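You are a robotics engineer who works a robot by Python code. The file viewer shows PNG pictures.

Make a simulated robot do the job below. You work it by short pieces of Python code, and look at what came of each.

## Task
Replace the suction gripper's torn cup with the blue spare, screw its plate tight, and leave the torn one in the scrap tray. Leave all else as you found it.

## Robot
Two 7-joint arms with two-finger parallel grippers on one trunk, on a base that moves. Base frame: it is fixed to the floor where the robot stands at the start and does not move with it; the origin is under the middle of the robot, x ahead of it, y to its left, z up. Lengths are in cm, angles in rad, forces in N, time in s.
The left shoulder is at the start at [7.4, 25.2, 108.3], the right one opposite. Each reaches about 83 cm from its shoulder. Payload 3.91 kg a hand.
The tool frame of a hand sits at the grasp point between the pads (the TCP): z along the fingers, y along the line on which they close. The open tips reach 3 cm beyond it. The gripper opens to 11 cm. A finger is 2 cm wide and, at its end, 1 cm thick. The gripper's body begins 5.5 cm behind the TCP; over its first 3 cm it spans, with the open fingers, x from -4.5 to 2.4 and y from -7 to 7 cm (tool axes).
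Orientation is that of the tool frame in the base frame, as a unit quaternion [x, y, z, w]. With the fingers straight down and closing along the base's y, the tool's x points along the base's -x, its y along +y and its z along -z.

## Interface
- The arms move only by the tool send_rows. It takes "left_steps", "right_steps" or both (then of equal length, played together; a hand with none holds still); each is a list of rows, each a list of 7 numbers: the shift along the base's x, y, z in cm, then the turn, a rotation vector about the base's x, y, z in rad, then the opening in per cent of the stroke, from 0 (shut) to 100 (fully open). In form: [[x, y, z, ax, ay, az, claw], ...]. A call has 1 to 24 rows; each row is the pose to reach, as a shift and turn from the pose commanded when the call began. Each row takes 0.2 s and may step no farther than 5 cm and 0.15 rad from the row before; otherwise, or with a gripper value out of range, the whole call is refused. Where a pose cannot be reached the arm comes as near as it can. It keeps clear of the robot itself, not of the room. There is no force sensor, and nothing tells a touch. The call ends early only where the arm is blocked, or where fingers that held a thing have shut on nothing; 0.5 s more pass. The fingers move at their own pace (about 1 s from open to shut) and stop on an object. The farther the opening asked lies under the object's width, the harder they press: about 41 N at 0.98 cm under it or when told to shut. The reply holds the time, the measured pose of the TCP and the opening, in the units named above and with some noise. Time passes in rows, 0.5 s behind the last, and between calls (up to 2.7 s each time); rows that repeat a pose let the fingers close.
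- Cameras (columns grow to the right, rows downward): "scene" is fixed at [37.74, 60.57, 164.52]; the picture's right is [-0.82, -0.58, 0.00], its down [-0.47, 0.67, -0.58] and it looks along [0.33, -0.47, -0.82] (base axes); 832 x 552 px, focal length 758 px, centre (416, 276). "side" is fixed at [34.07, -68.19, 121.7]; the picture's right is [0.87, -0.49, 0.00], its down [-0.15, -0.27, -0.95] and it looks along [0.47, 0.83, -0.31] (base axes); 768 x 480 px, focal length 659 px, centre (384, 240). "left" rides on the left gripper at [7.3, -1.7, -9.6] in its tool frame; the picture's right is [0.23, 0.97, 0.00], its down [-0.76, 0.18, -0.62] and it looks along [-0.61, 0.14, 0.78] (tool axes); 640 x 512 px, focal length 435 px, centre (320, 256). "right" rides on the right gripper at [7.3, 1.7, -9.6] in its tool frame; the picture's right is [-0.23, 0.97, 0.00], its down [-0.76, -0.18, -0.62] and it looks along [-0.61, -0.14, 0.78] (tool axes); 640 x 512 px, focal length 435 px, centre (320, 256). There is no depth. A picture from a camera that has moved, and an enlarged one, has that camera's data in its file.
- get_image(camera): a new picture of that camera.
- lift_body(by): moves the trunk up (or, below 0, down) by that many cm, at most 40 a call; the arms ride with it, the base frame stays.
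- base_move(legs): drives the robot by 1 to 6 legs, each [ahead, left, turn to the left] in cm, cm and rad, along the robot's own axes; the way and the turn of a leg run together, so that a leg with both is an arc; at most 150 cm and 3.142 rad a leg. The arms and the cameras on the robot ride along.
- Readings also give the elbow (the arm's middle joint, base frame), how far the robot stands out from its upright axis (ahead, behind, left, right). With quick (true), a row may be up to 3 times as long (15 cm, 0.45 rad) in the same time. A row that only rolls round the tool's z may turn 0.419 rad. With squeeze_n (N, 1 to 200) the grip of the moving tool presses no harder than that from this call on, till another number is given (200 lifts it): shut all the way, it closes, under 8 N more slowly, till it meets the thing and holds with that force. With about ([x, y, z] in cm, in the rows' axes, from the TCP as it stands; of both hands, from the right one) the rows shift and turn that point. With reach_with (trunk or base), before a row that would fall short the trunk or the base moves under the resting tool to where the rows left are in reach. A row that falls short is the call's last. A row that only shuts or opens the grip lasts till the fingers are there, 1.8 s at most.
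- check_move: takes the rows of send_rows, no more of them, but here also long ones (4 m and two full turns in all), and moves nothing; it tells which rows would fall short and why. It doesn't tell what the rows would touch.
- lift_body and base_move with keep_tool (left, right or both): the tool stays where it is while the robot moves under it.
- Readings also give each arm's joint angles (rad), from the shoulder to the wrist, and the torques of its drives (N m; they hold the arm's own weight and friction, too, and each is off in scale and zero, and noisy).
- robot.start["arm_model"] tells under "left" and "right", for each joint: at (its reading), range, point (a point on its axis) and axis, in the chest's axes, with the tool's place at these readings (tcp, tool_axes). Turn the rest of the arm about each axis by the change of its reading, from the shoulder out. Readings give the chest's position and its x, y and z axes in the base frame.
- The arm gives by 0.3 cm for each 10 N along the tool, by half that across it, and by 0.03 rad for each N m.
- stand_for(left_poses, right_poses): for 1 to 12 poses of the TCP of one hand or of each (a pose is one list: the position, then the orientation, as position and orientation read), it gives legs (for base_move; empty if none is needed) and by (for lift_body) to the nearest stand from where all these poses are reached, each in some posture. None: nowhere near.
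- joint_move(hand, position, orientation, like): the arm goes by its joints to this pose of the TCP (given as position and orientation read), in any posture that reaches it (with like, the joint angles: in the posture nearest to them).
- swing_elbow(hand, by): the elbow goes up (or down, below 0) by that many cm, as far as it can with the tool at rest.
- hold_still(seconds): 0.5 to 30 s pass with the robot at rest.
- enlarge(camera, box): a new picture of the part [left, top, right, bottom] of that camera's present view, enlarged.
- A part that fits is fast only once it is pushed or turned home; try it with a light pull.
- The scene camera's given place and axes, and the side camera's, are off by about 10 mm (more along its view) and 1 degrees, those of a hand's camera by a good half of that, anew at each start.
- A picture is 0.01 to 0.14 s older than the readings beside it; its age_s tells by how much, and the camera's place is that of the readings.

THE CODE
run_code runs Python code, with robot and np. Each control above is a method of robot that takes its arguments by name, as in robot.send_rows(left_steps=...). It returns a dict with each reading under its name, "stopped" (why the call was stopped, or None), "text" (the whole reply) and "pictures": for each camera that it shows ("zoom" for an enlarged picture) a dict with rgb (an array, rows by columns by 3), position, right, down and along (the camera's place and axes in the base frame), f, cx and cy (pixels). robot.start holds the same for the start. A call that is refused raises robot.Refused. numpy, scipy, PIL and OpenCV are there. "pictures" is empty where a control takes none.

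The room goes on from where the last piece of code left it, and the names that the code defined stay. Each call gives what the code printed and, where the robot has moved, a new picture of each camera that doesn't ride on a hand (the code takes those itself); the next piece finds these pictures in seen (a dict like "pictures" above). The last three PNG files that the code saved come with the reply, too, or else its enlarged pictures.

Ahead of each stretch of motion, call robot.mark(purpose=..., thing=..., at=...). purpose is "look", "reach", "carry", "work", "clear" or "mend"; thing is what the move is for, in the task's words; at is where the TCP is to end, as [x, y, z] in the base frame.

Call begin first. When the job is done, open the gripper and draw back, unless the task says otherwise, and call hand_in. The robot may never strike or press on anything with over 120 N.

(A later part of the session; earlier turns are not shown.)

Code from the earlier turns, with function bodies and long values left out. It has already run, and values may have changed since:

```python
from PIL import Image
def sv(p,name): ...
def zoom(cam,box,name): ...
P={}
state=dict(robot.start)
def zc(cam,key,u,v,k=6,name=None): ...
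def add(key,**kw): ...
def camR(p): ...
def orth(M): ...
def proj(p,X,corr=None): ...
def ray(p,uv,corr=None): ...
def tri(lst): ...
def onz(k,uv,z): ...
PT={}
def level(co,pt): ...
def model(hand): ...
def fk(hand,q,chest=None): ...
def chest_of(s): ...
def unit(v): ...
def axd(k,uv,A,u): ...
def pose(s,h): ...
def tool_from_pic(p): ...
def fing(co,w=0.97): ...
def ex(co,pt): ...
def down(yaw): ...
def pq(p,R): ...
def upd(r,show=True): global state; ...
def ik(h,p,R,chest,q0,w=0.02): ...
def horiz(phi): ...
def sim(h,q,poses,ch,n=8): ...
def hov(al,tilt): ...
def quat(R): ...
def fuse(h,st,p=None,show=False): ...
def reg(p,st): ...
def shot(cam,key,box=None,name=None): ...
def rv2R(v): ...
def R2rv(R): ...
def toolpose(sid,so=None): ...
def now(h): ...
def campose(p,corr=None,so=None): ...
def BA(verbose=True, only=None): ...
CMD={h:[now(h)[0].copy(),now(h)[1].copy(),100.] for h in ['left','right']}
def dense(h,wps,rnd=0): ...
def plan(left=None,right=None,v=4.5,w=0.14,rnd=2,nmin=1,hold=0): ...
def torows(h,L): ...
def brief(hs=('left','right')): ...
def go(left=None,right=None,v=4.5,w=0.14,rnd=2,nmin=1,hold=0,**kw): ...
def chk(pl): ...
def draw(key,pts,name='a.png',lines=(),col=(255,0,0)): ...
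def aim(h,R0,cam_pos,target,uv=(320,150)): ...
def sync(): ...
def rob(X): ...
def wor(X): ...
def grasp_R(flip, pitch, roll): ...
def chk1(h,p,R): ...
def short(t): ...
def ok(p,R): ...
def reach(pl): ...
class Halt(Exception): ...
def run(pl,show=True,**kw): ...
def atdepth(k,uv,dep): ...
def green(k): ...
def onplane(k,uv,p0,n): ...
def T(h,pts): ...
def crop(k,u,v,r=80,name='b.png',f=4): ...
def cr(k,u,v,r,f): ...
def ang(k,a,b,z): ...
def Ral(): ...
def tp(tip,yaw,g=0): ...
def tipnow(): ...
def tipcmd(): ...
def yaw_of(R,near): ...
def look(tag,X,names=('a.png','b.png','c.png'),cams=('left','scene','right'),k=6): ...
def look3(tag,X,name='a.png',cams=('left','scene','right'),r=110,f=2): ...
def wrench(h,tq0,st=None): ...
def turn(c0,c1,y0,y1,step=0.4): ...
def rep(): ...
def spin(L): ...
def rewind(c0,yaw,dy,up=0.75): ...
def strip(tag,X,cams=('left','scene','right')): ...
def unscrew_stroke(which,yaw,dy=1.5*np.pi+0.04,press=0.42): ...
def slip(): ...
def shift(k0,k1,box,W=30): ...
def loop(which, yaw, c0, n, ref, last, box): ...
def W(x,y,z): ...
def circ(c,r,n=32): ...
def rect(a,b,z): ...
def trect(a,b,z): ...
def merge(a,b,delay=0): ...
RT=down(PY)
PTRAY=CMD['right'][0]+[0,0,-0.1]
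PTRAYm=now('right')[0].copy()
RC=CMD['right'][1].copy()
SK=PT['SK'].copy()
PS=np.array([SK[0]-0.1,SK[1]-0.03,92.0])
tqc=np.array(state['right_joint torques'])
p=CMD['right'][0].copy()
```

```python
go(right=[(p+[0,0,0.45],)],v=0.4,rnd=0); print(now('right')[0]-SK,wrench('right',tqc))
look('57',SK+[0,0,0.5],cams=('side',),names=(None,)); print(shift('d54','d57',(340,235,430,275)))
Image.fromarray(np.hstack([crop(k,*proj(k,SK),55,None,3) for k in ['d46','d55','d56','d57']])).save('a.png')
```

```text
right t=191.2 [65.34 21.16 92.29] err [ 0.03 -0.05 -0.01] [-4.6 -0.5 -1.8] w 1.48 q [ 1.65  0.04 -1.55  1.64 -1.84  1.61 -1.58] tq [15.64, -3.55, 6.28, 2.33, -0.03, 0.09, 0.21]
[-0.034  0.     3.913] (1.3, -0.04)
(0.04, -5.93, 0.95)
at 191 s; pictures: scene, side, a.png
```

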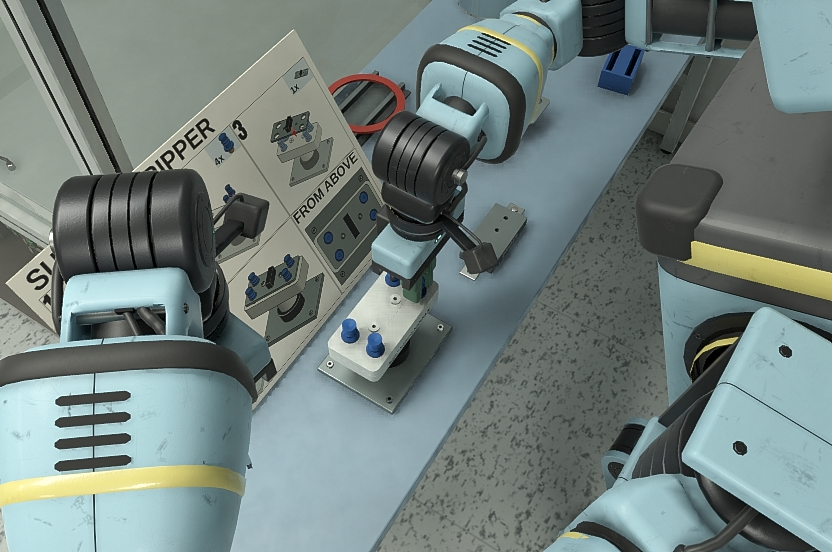

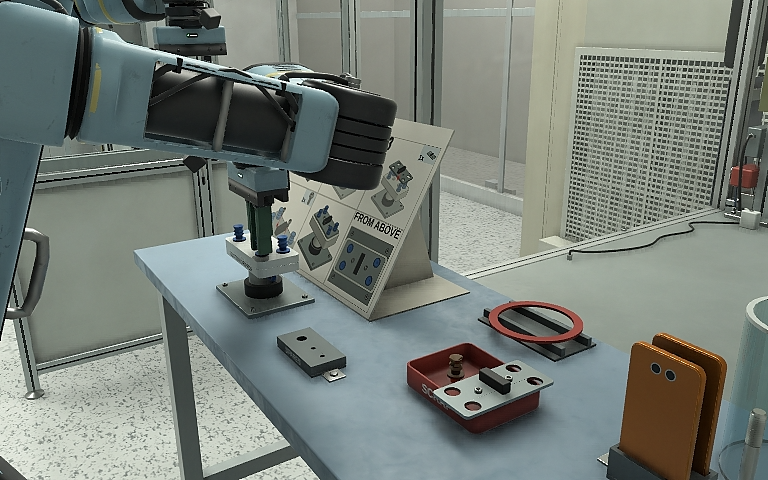

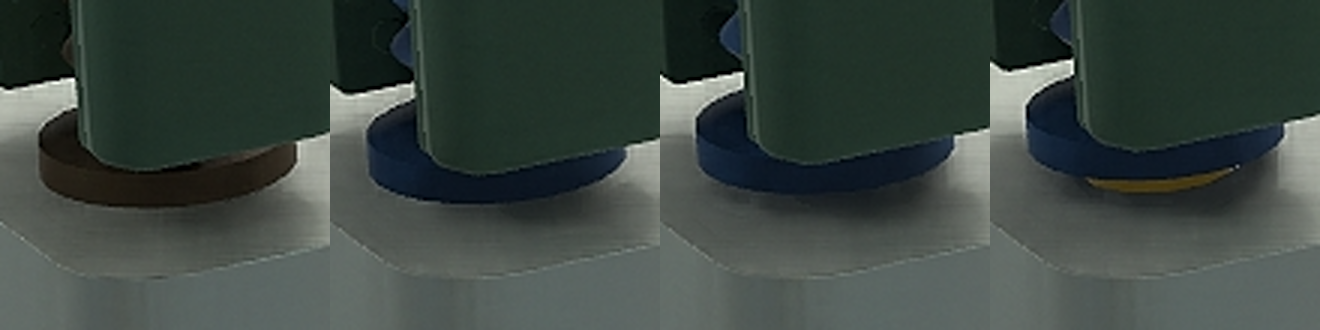

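```python
L=[(p+[0,0,z],RC,0) for z in [0.9,1.3,1.3,0.9,0.5,0.2,-0.1,-0.35,-0.6]]
run({'right':L},squeeze_n=35); print(now('right')[0]-SK,wrench('right',tqc))
zc('side','d58',263,240,6); zc('right','r58_z',325,200,5); print(shift('r54_z','r58_z',(240,250,410,480)))
Image.fromarray(np.hstack([crop(k,*proj(k,SK),55,None,4) for k in ['d46','d58']])).save('a.png')
```

```text
right t=193.2 [65.3  21.18 91.97] err [-0.01 -0.03  0.72] [-5.6 -2.6 -1. ] w 1.43 q [ 1.65  0.03 -1.55  1.64 -1.84  1.6  -1.58] tq [9.56, -4.54, 1.59, 0.97, -0.03, -0.76, 0.17]
[-0.075  0.018  3.597] (-14.0, -0.08)
(2.33, -0.17, 0.99)
at 193 s; pictures: scene, side, a.png
```

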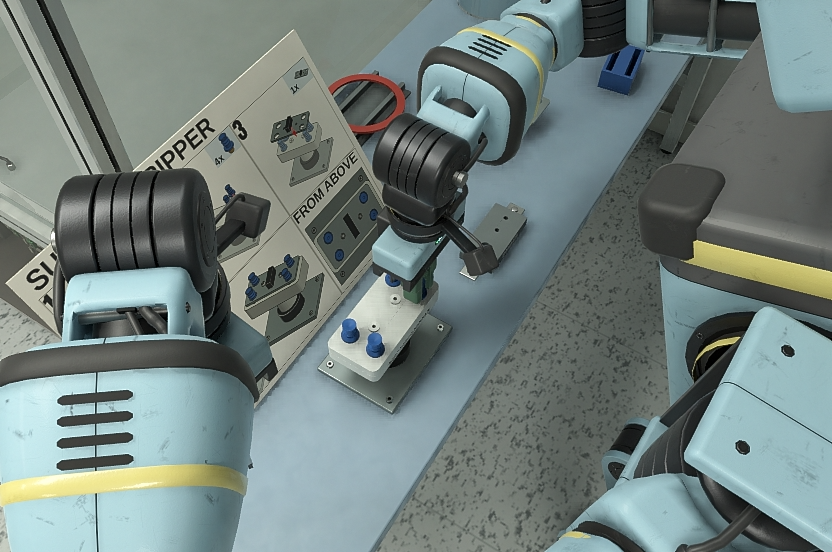

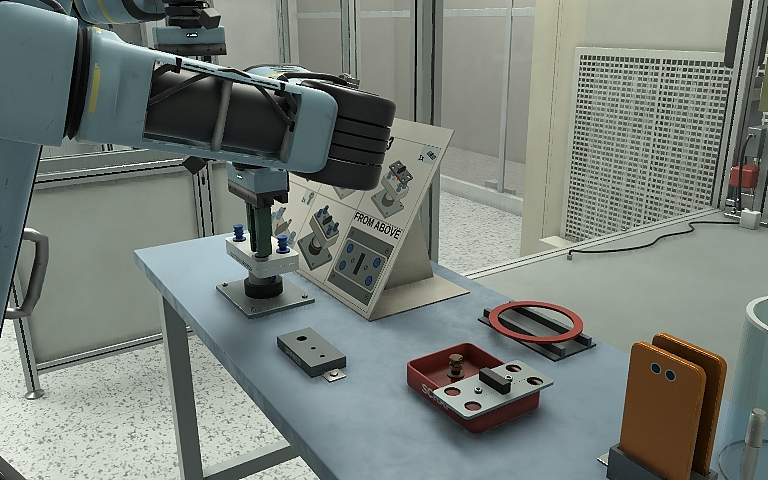

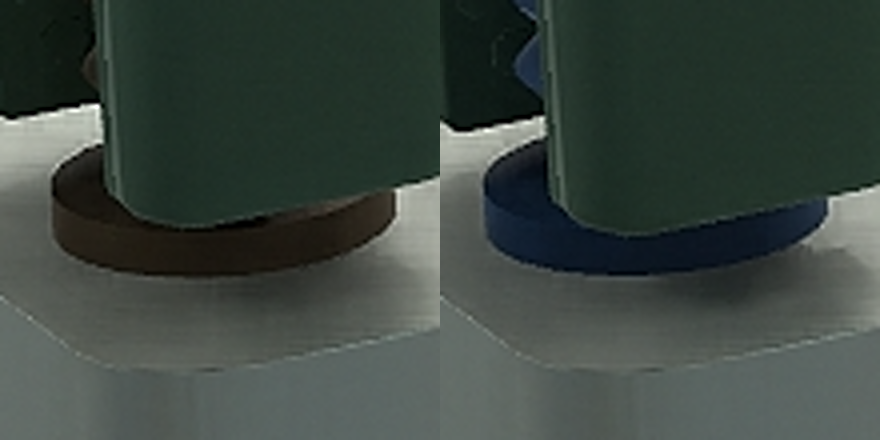

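```python
go(right=[(p+[0,0,0.32],)],v=0.4,rnd=0); print(now('right')[0]-SK,wrench('right',tqc))
zc('side','d59',263,240,6); zc('right','r59_z',325,200,5); print(shift('r54_z','r59_z',(240,250,410,480)))
Image.fromarray(np.hstack([crop(k,*proj(k,SK),55,None,4) for k in ['d46','d58','d59']])).save('a.png')
```

```text
right t=194.3 [65.36 21.18 92.22] err [ 0.04 -0.04  0.05] [-2.7 -0.2 -1.5] w 1.43 q [ 1.65  0.04 -1.55  1.65 -1.84  1.6  -1.58] tq [15.69, -3.81, 6.16, 2.45, 0.02, 0.12, 0.23]
[-0.017  0.015  3.846] (1.3, -0.02)
(2.35, -0.15, 0.99)
at 194 s; pictures: scene, side, a.png
```

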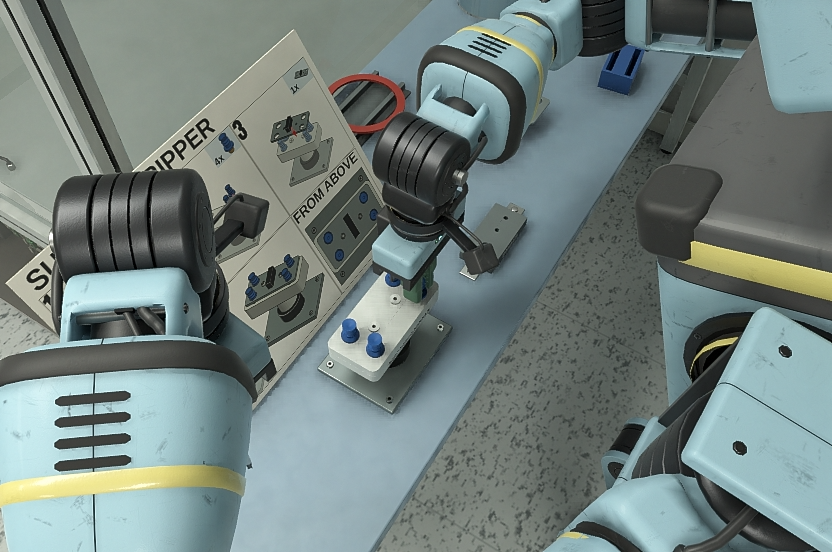

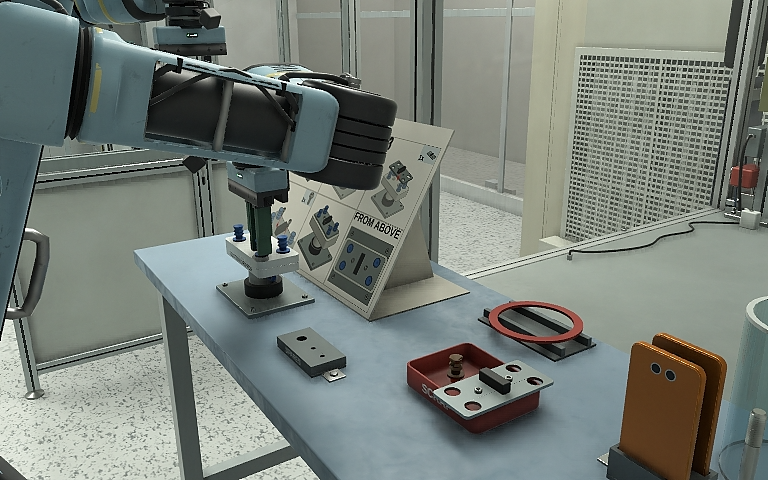

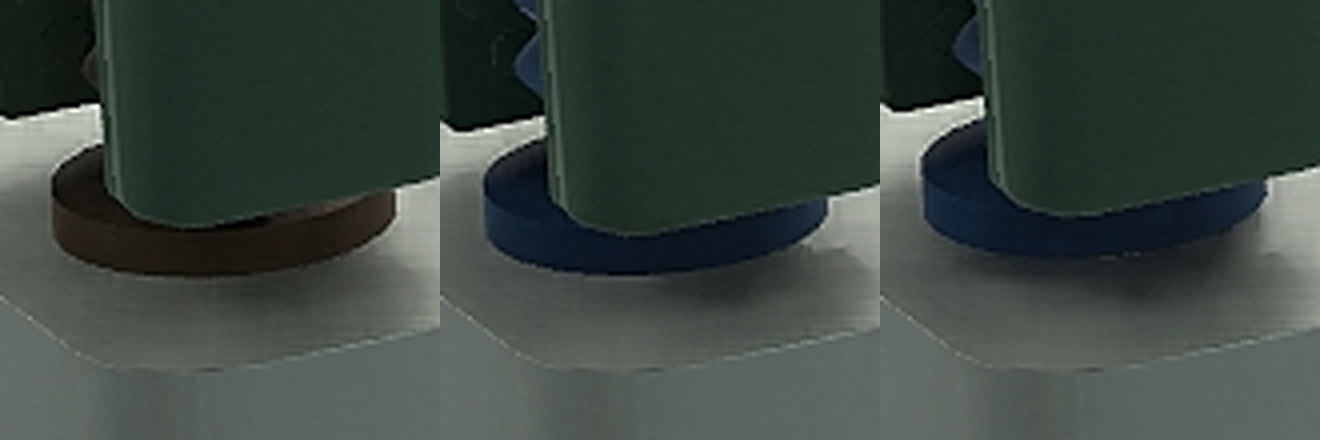

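```python
run({'right':[(p+[0.03,0,0.25],RC,0),(p+[0.03,0,0.25],RC,24)]})
zc('side','d60',263,240,6,'b.png'); zc('right','r60_z',325,200,5,'c.png')
Image.fromarray(np.hstack([crop(k,*proj(k,SK),55,None,4) for k in ['d46','d58','d60']])).save('a.png')
```

```text
right t=195.0 [65.47 21.22 92.11] err [0.13 0.01 0.01] [-3.3 -1.4 -1.4] w 2.64 q [ 1.65  0.03 -1.55  1.64 -1.84  1.6  -1.58] tq [14.86, -4.07, 6.08, 2.5, -0.07, 0.08, 0.21]
at 195 s; pictures: scene, side, b.png, c.png, a.png
```

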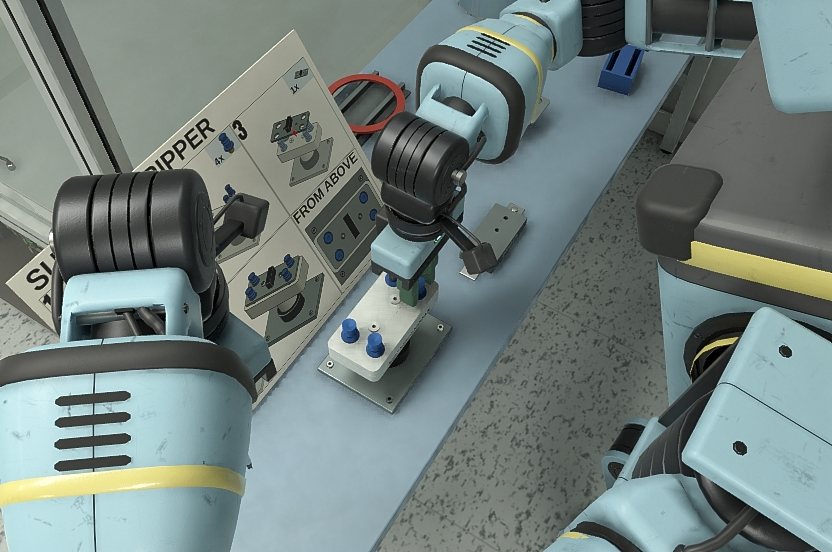

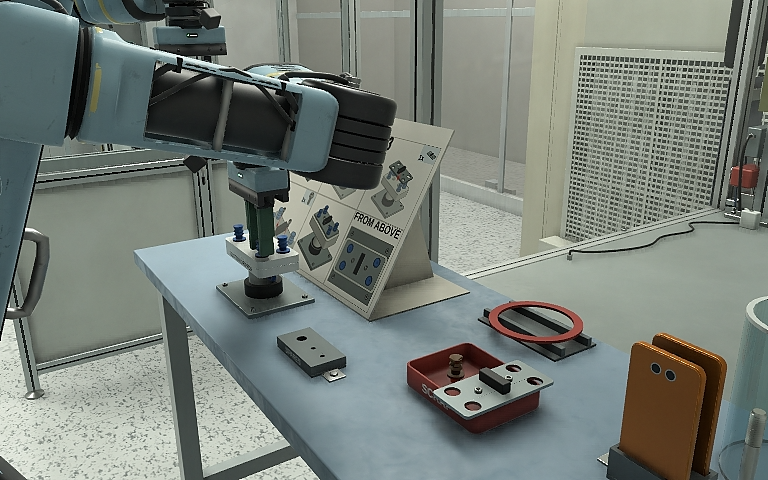

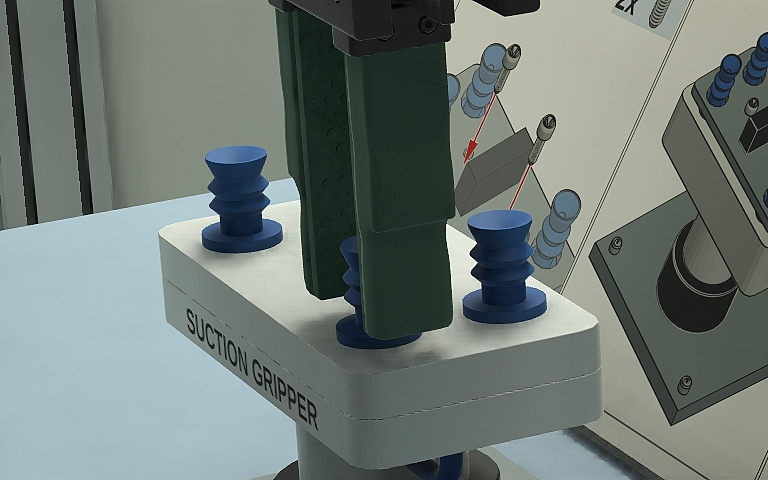

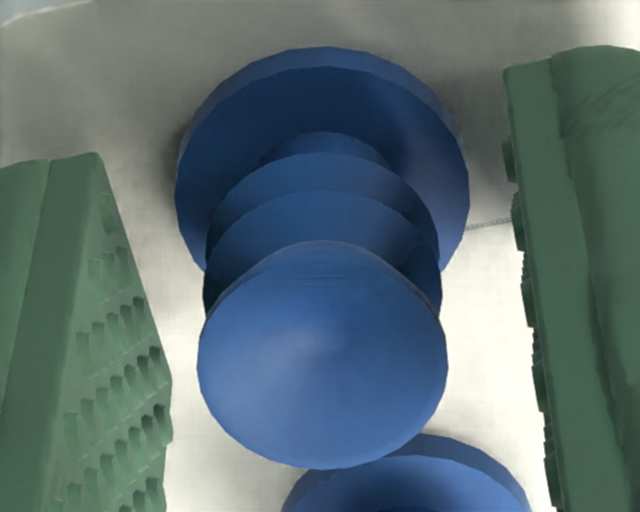

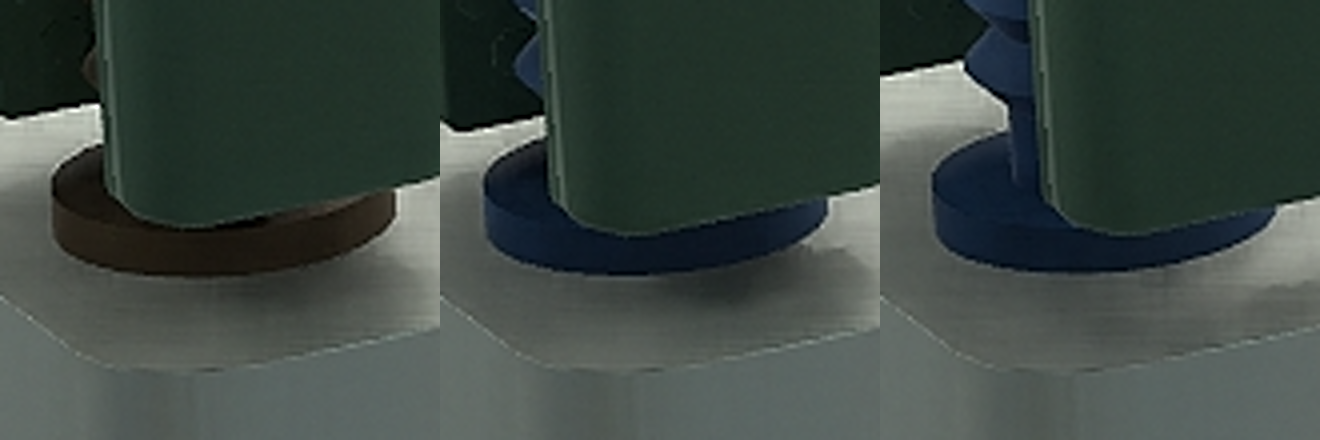

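```python
zc('right','r60_a',560,185,3.3,'a.png'); zc('scene','s60',405,295,6,'b.png'); zc('side','d61',263,240,6)
Image.fromarray(np.hstack([crop(k,*proj(k,SK+[-0.5,0,1]),70,None,3) for k in ['d41','d54','d60','d61']])).save('c.png')
print([(n,proj('r60_a',PT[n]).round(1).tolist()) for n in ['BOl','Cnl','Cfl']], proj('r60_z',SK+[0,0,2.416]))
for k in ['d41','d54','d60']: print(proj(k,SK+[-0.5,0,1]),P[k].get('age_s'))
```

```text
[('BOl', [247.6, 280.3]), ('Cnl', [621.3, 180.7]), ('Cfl', [550.0, 484.0])] [319.472 357.653]
[356.846 349.687] 0.134
[363.446 224.287] 0.134
[356.846 301.687] 0.121
at 195 s; pictures: a.png, b.png, c.png
```

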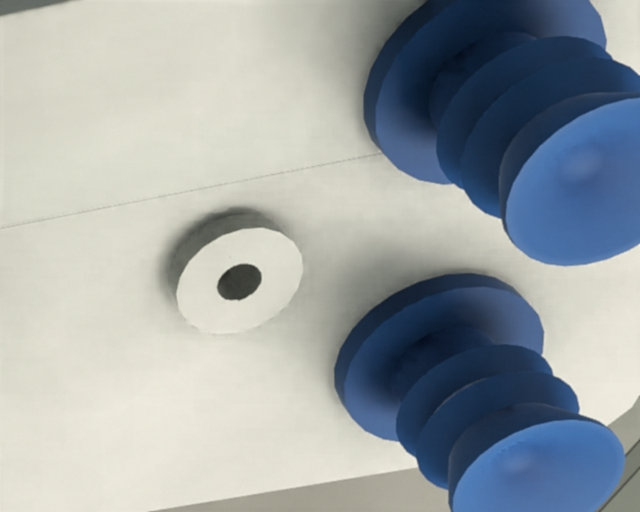

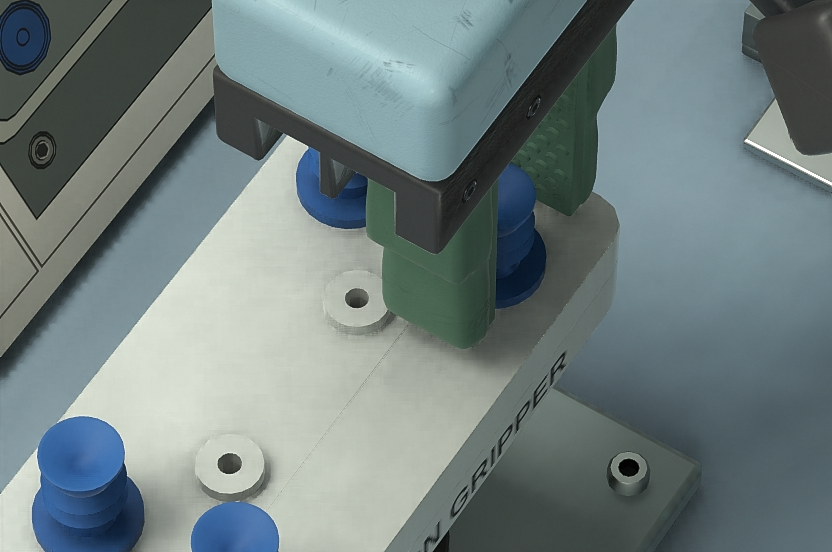

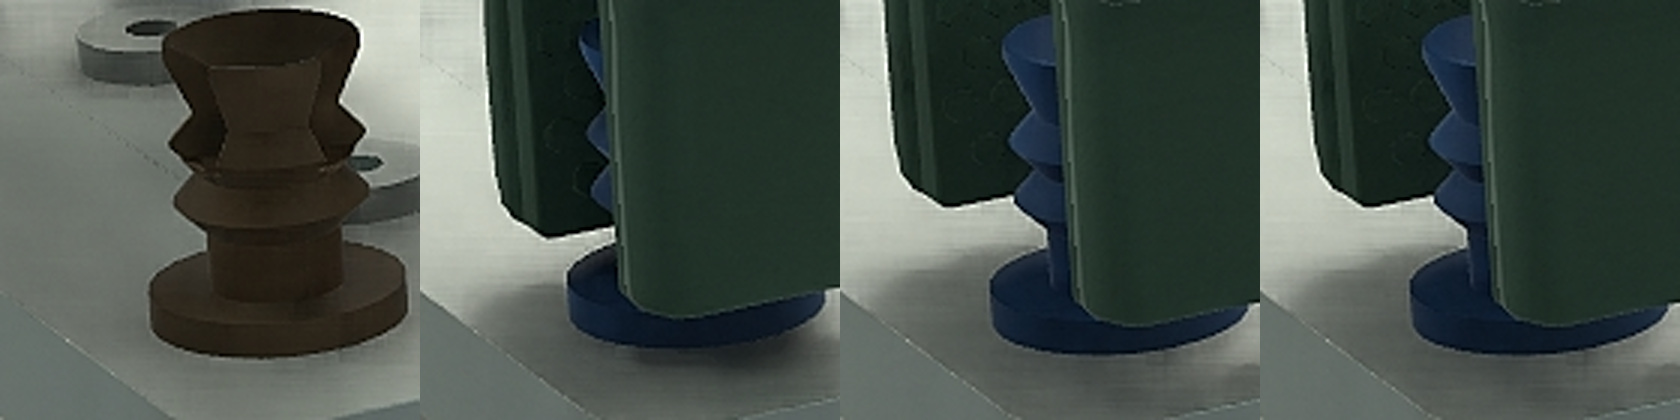

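```python
robot.mark(purpose='reach',thing='plate',at=[float(x) for x in PTRAY])
p=CMD['right'][0].copy()
go(right=[(p+[0,0,3.8],RC,26),(PTRAY+[0,2,6],RT,50),(PTRAY+[0,0,2.2],RT,48)],rnd=1.5)
print(now('right')[0]-PTRAYm)
shot('right','r62',None,'a.png');zc('scene','s62',385,312,6,'b.png')
Image.fromarray(np.hstack([crop(k,*proj(k,SK+[0,0,1]),100,None,3) for k in ['s43','s62']])).save('c.png')
```

```text
right t=198.1 [ 77.4  -18.61  88.62] err [ 0.16 -0.01 -0.13] [1.4 0.1 3.3] w 5.4 q [ 1.58  0.94 -1.47  1.66 -1.78  1.42 -2.47] tq [14.41, 1.25, 6.01, 1.47, 0.0, 0.22, 0.21]
[0.069 0.072 2.109]
at 198 s; pictures: scene, side, a.png, b.png, c.png
```

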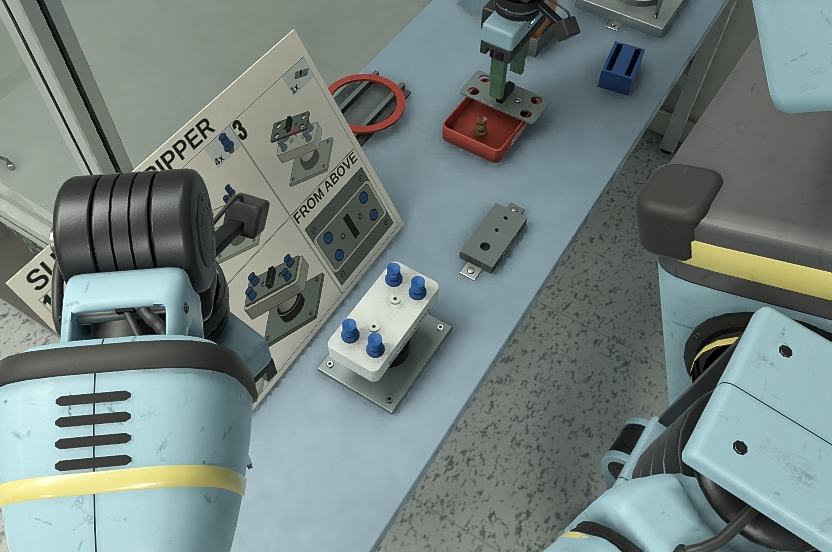

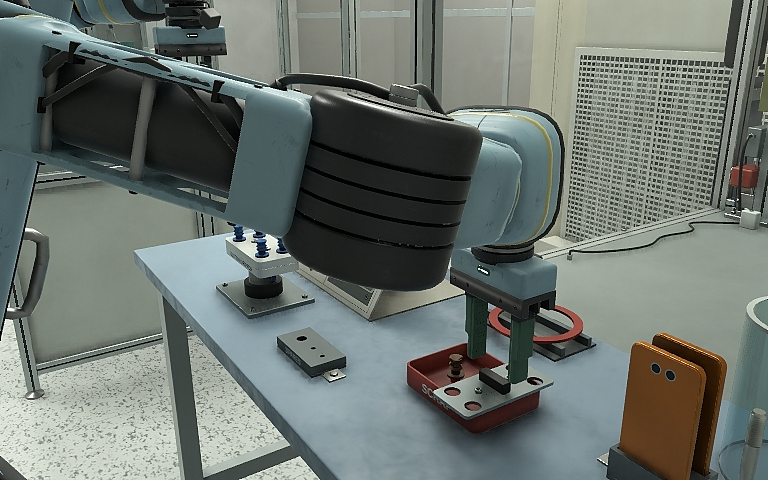

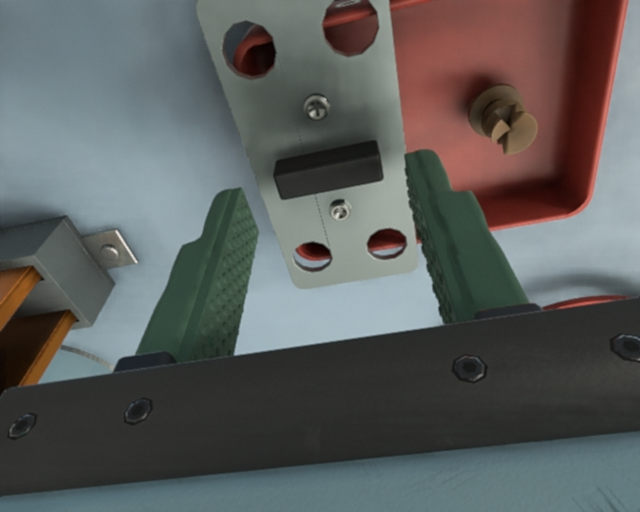

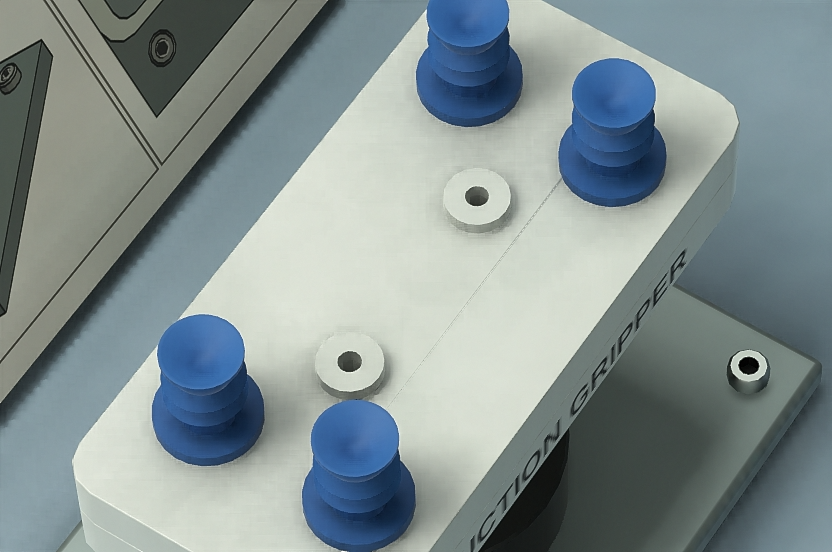

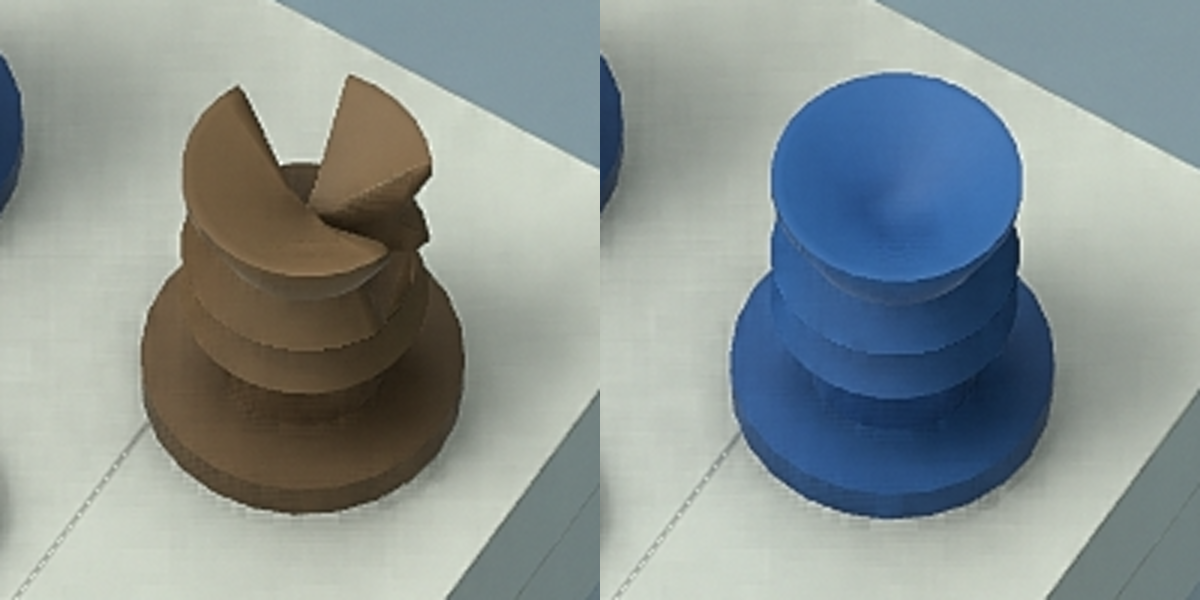

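```python
PS=np.array([65.29,21.15,92.07])
robot.mark(purpose='mend',thing='blue spare cup',at=[float(x) for x in PS])
go(right=[(PTRAY+[0,3,4],RT,45),(PS+[0,-3,4.2],RC,28),(PS+[0,0,3],RC,27),(PS,RC,26)],rnd=1.2)
print(now('right')[0]-SK)
zc('right','r63_z',325,200,5,'a.png'); zc('right','r63_a',560,185,3.3)
print(shift('r60_z','r63_z',(200,240,450,470)),shift('r60_a','r63_a',(170,220,310,340)))
```

```text
right t=200.9 [65.5  21.18 92.17] err [0.21 0.03 0.1 ] [-1.8  0.   2.5] w 3.01 q [ 1.66  0.04 -1.55  1.64 -1.83  1.6  -1.59] tq [15.43, -3.59, 6.13, 2.02, -0.12, 0.01, 0.15]
[0.123 0.017 3.794]
(12.65, -12.23, 0.98) (9.88, -6.8, 1.0)
at 201 s; pictures: scene, side, a.png
```

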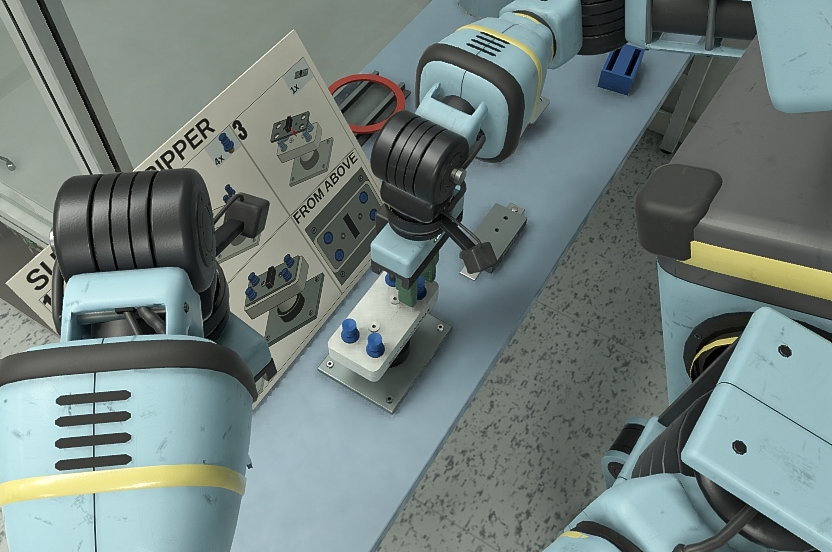

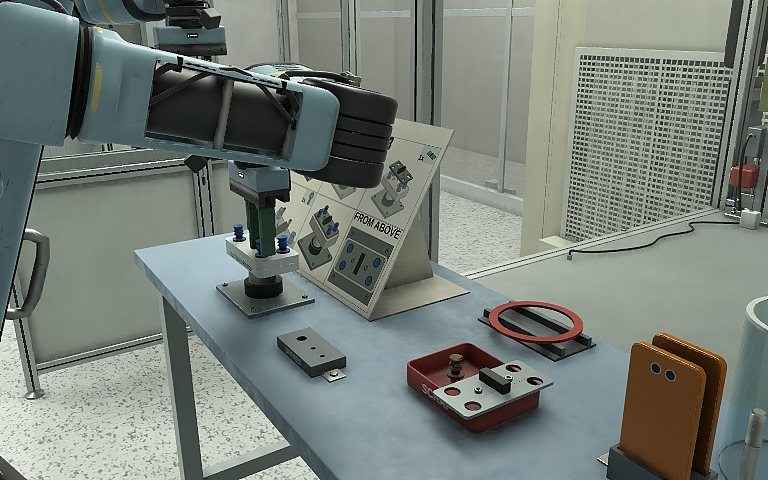

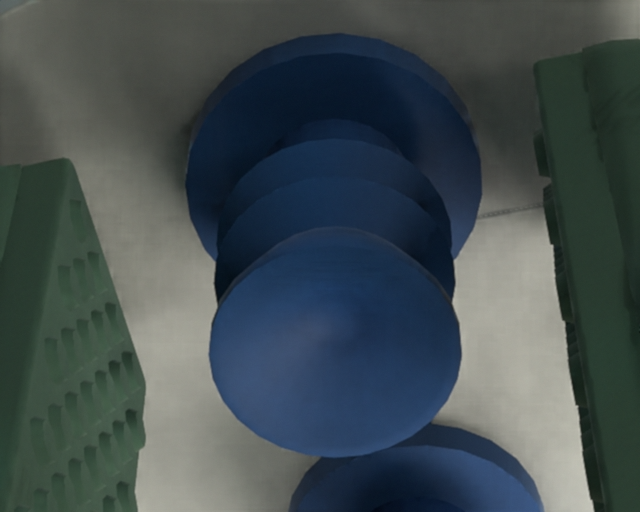

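```python
go(right=[(None,None,0)],squeeze_n=200)
zc('side','d64',263,240,6); zc('scene','s64',385,312,6); zc('right','r64_a',560,185,3.3)
tqc=np.array(state['right_joint torques'])
run({'right':[(PS+[0,0,z],RC,0) for z in [0.4,1.1,1.8,2.2,1.8,1.2,0.7,0.3,0.1]]})
zc('side','d65',263,240,6); zc('scene','s65',385,312,6); zc('right','r65_a',560,185,3.3)
print(now('right')[0]-SK,wrench('right',tqc),shift('r63_a','r64_a',(170,220,310,340)),shift('r64_a','r65_a',(170,220,310,340)))
Image.fromarray(np.vstack([np.hstack([crop(k,*proj(k,SK),55,None,4) for k in ks]) for ks in (['d46','d64','d65'],['s43','s64','s65'])])).save('a.png')
```

```text
right t=201.4 [65.51 21.2  92.16] err [0.22 0.05 0.09] [-1.8 -0.   2.5] w 1.47 q [ 1.66  0.04 -1.55  1.64 -1.83  1.6  -1.59] tq [15.29, -3.62, 6.04, 2.55, -0.03, 0.12, 0.21]
right t=203.5 [65.45 21.2  92.31] err [0.16 0.05 0.14] [ 0.  -2.4  2. ] w 1.42 q [ 1.66  0.04 -1.55  1.65 -1.83  1.6  -1.58] tq [13.87, -3.58, 5.15, 2.82, 0.42, 0.13, 0.21]
[0.074 0.031 3.935] (-3.2, 0.0) (-2.75, -0.82, 1.0) (-6.35, -4.24, 0.99)
at 204 s; pictures: scene, side, a.png
```

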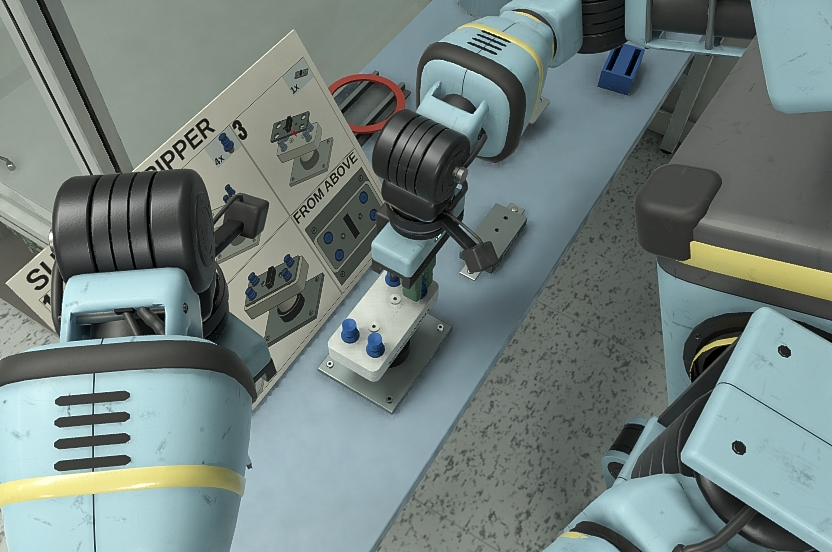

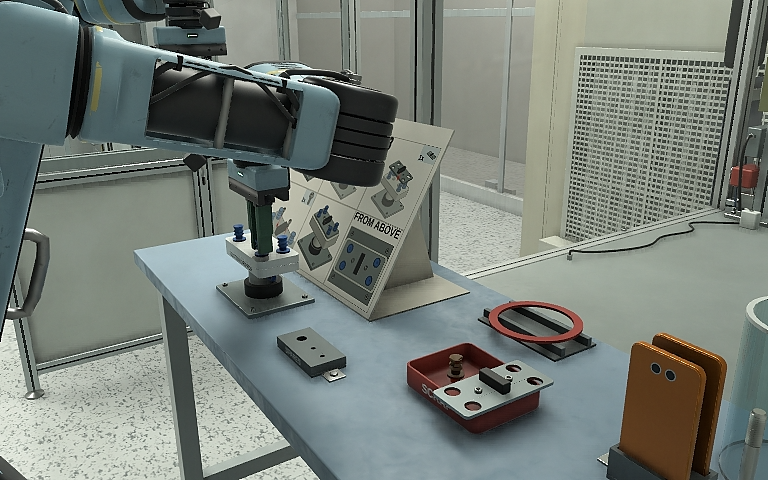

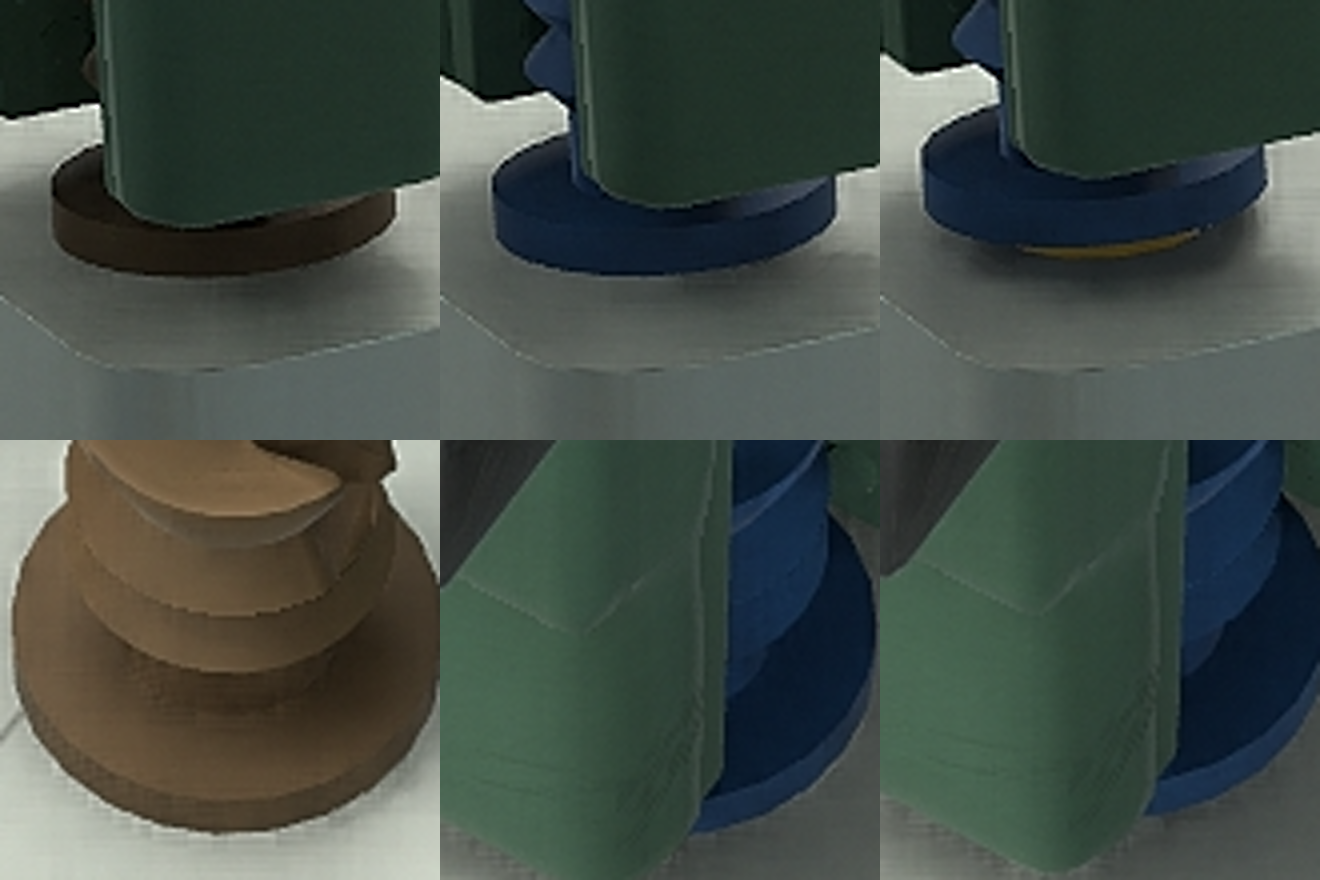

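```python
robot.mark(purpose='work',thing='blue spare cup',at=[float(x) for x in PS])
PS2=PS+[0.09,-0.02,0]
run({'right':[(PS2+[0,0,z],RC,0) for z in [0.1,-0.1,-0.45,-0.85,-1.25]]})
zc('side','d66',263,240,6); zc('scene','s66',385,312,6)
print(now('right')[0]-SK,wrench('right',tqc))
run({'right':[(PS2+[0,0,z],RC,0) for z in [-0.7,-0.3,-0.08]]})
zc('side','d67',263,240,6); zc('scene','s67',385,312,6)
print(now('right')[0]-SK,wrench('right',tqc))
Image.fromarray(np.vstack([np.hstack([crop(k,*proj(k,SK),60,None,4) for k in ks]) for ks in (['d46','d66','d67'],['s43','s66','s67'])])).save('a.png')
```

```text
right t=204.9 [65.41 21.14 92.11] err [0.03 0.01 1.29] [ 0.9 -3.1  1.5] w 1.42 q [ 1.66  0.04 -1.56  1.64 -1.83  1.59 -1.59] tq [4.85, -2.9, -3.0, 0.46, 0.09, -0.64, 0.21]
[ 0.035 -0.024  3.734] (-28.4, 0.0)
right t=205.7 [65.46 21.17 92.17] err [0.08 0.04 0.18] [-1.4 -0.4  1.2] w 1.42 q [ 1.66  0.04 -1.56  1.64 -1.83  1.59 -1.58] tq [15.02, -3.69, 5.33, 2.42, 0.07, 0.04, 0.25]
[0.089 0.001 3.794] (-1.4, 0.04)
at 206 s; pictures: scene, side, a.png
```

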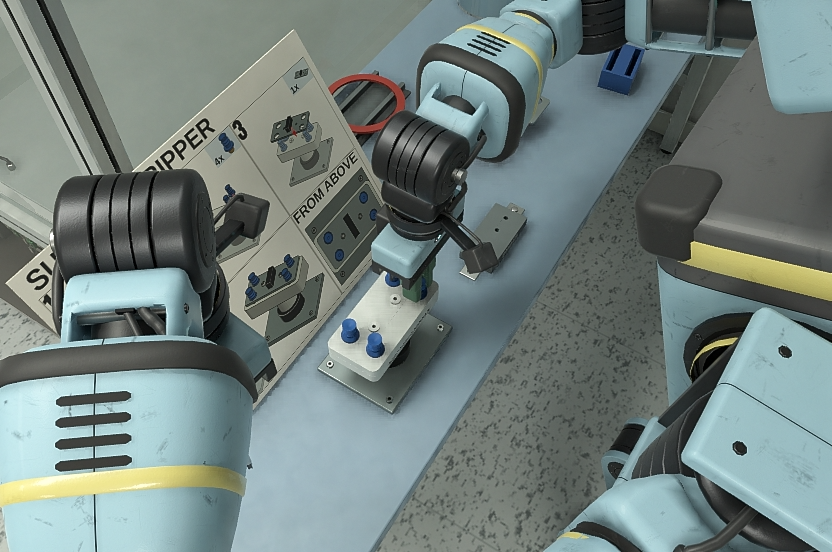

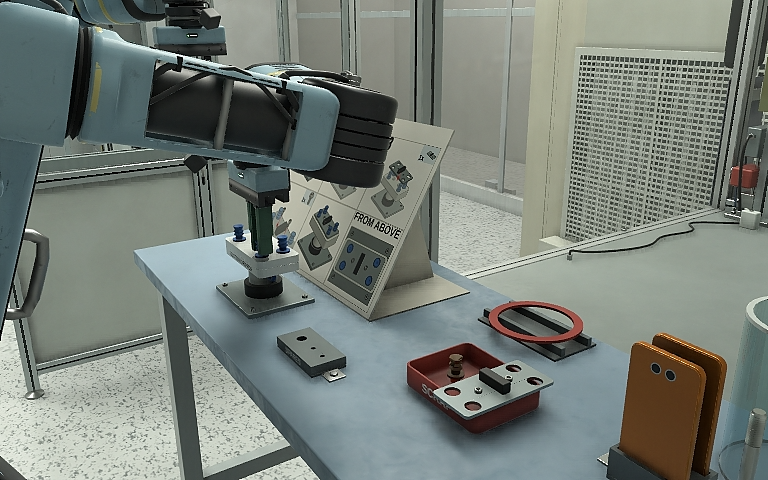

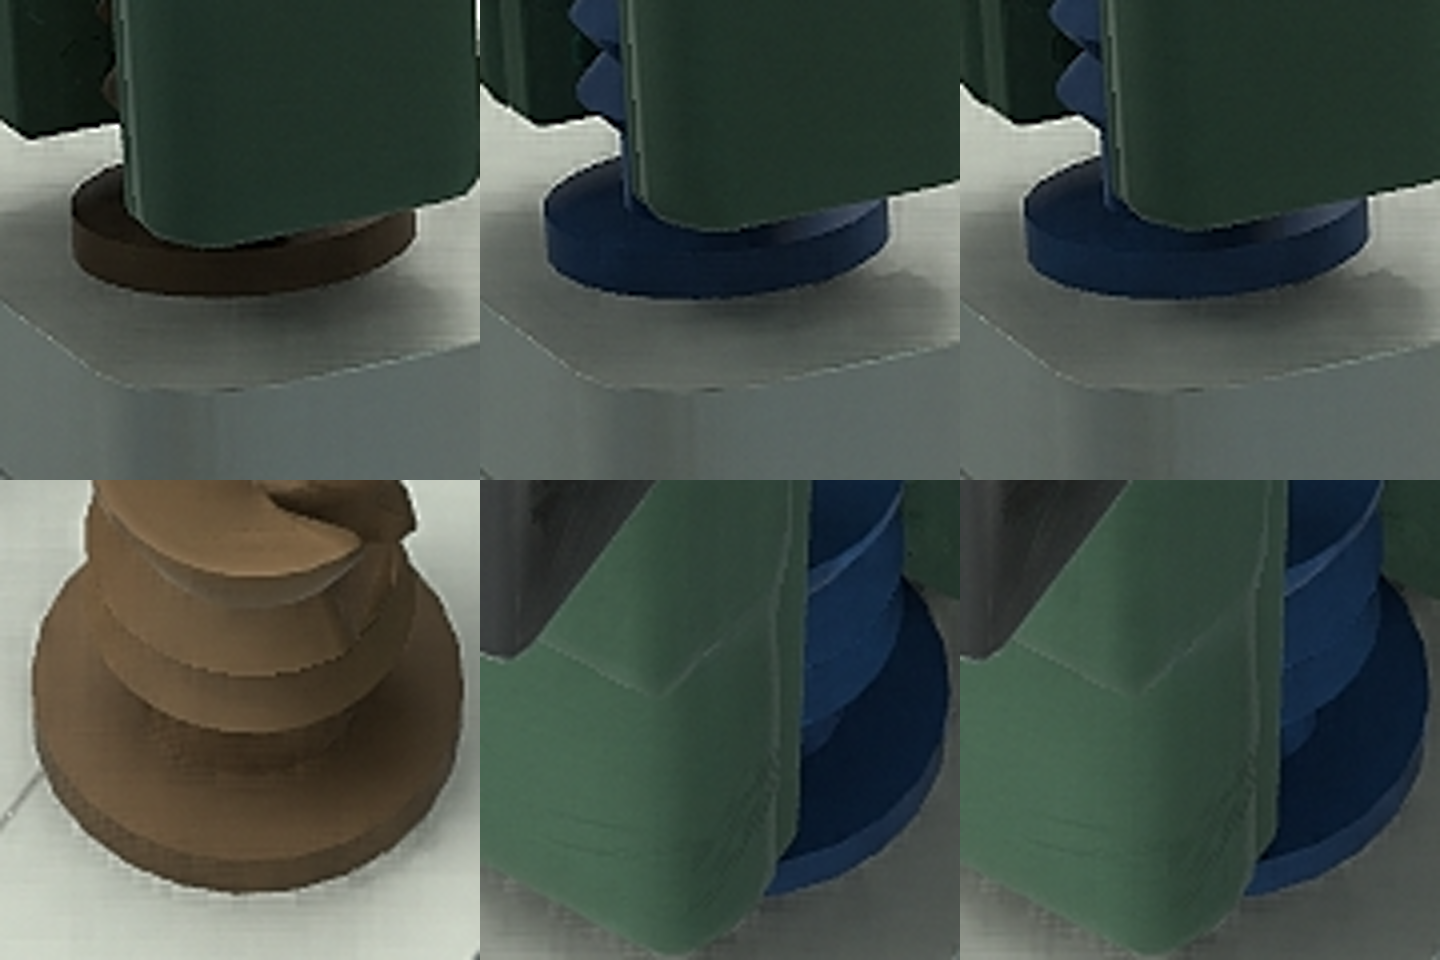

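```python
robot.mark(purpose='clear',thing='blue spare cup',at=[float(x) for x in PS+[0,0,4]])
go(right=[(None,None,26)])
robot.mark(purpose='reach',thing='plate',at=[float(x) for x in PTRAY])
p=CMD['right'][0].copy(); PT2=PTRAY+[-0.04,-0.04,0.04]
go(right=[(p+[0,0,3.8],RC,26),(PT2+[0,2,6],RT,50),(PT2+[0,0,2.5],RT,48),(PT2,RT,47)],rnd=1.3,v=4)
print(now('right')[0]-PTRAYm)
shot('right','r68',None); print(shift('r44','r68',(270,100,390,260)))
zc('scene','s68',385,312,6)
Image.fromarray(np.hstack([crop(k,*proj(k,SK+[0,0,1]),100,None,3) for k in ['s43','s68']])).save('c.png')
go(right=[(None,None,0)],squeeze_n=20)
shot('right','r69',None,'a.png'); print(shift('r41','r69',(270,100,390,260)))
```

```text
right t=206.3 [65.49 21.17 92.02] err [0.11 0.04 0.03] [-3.  -0.6  1.8] w 2.95 q [ 1.66  0.04 -1.56  1.64 -1.83  1.59 -1.58] tq [15.26, -3.78, 6.07, 1.97, -0.08, 0.06, 0.2]
right t=209.5 [ 77.29 -18.68  86.5 ] err [ 0.09 -0.04 -0.09] [ 1.1 -2.7  3.8] w 5.32 q [ 1.56  0.93 -1.49  1.63 -1.8   1.38 -2.47] tq [14.88, 2.09, 5.87, 2.12, -0.14, 0.06, 0.26]
[-0.045 -0.001 -0.017]
(1.96, -0.22, 0.99)
right t=210.7 [ 77.34 -18.62  86.6 ] err [0.14 0.02 0.01] [ 0.6 -3.2  4.4] w 3.95 q [ 1.56  0.93 -1.49  1.63 -1.8   1.38 -2.47] tq [14.86, 1.13, 5.96, 1.66, -0.08, 0.1, 0.2]
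(0.42, -15.16, 0.7)
at 211 s; pictures: scene, side, c.png, a.png
```

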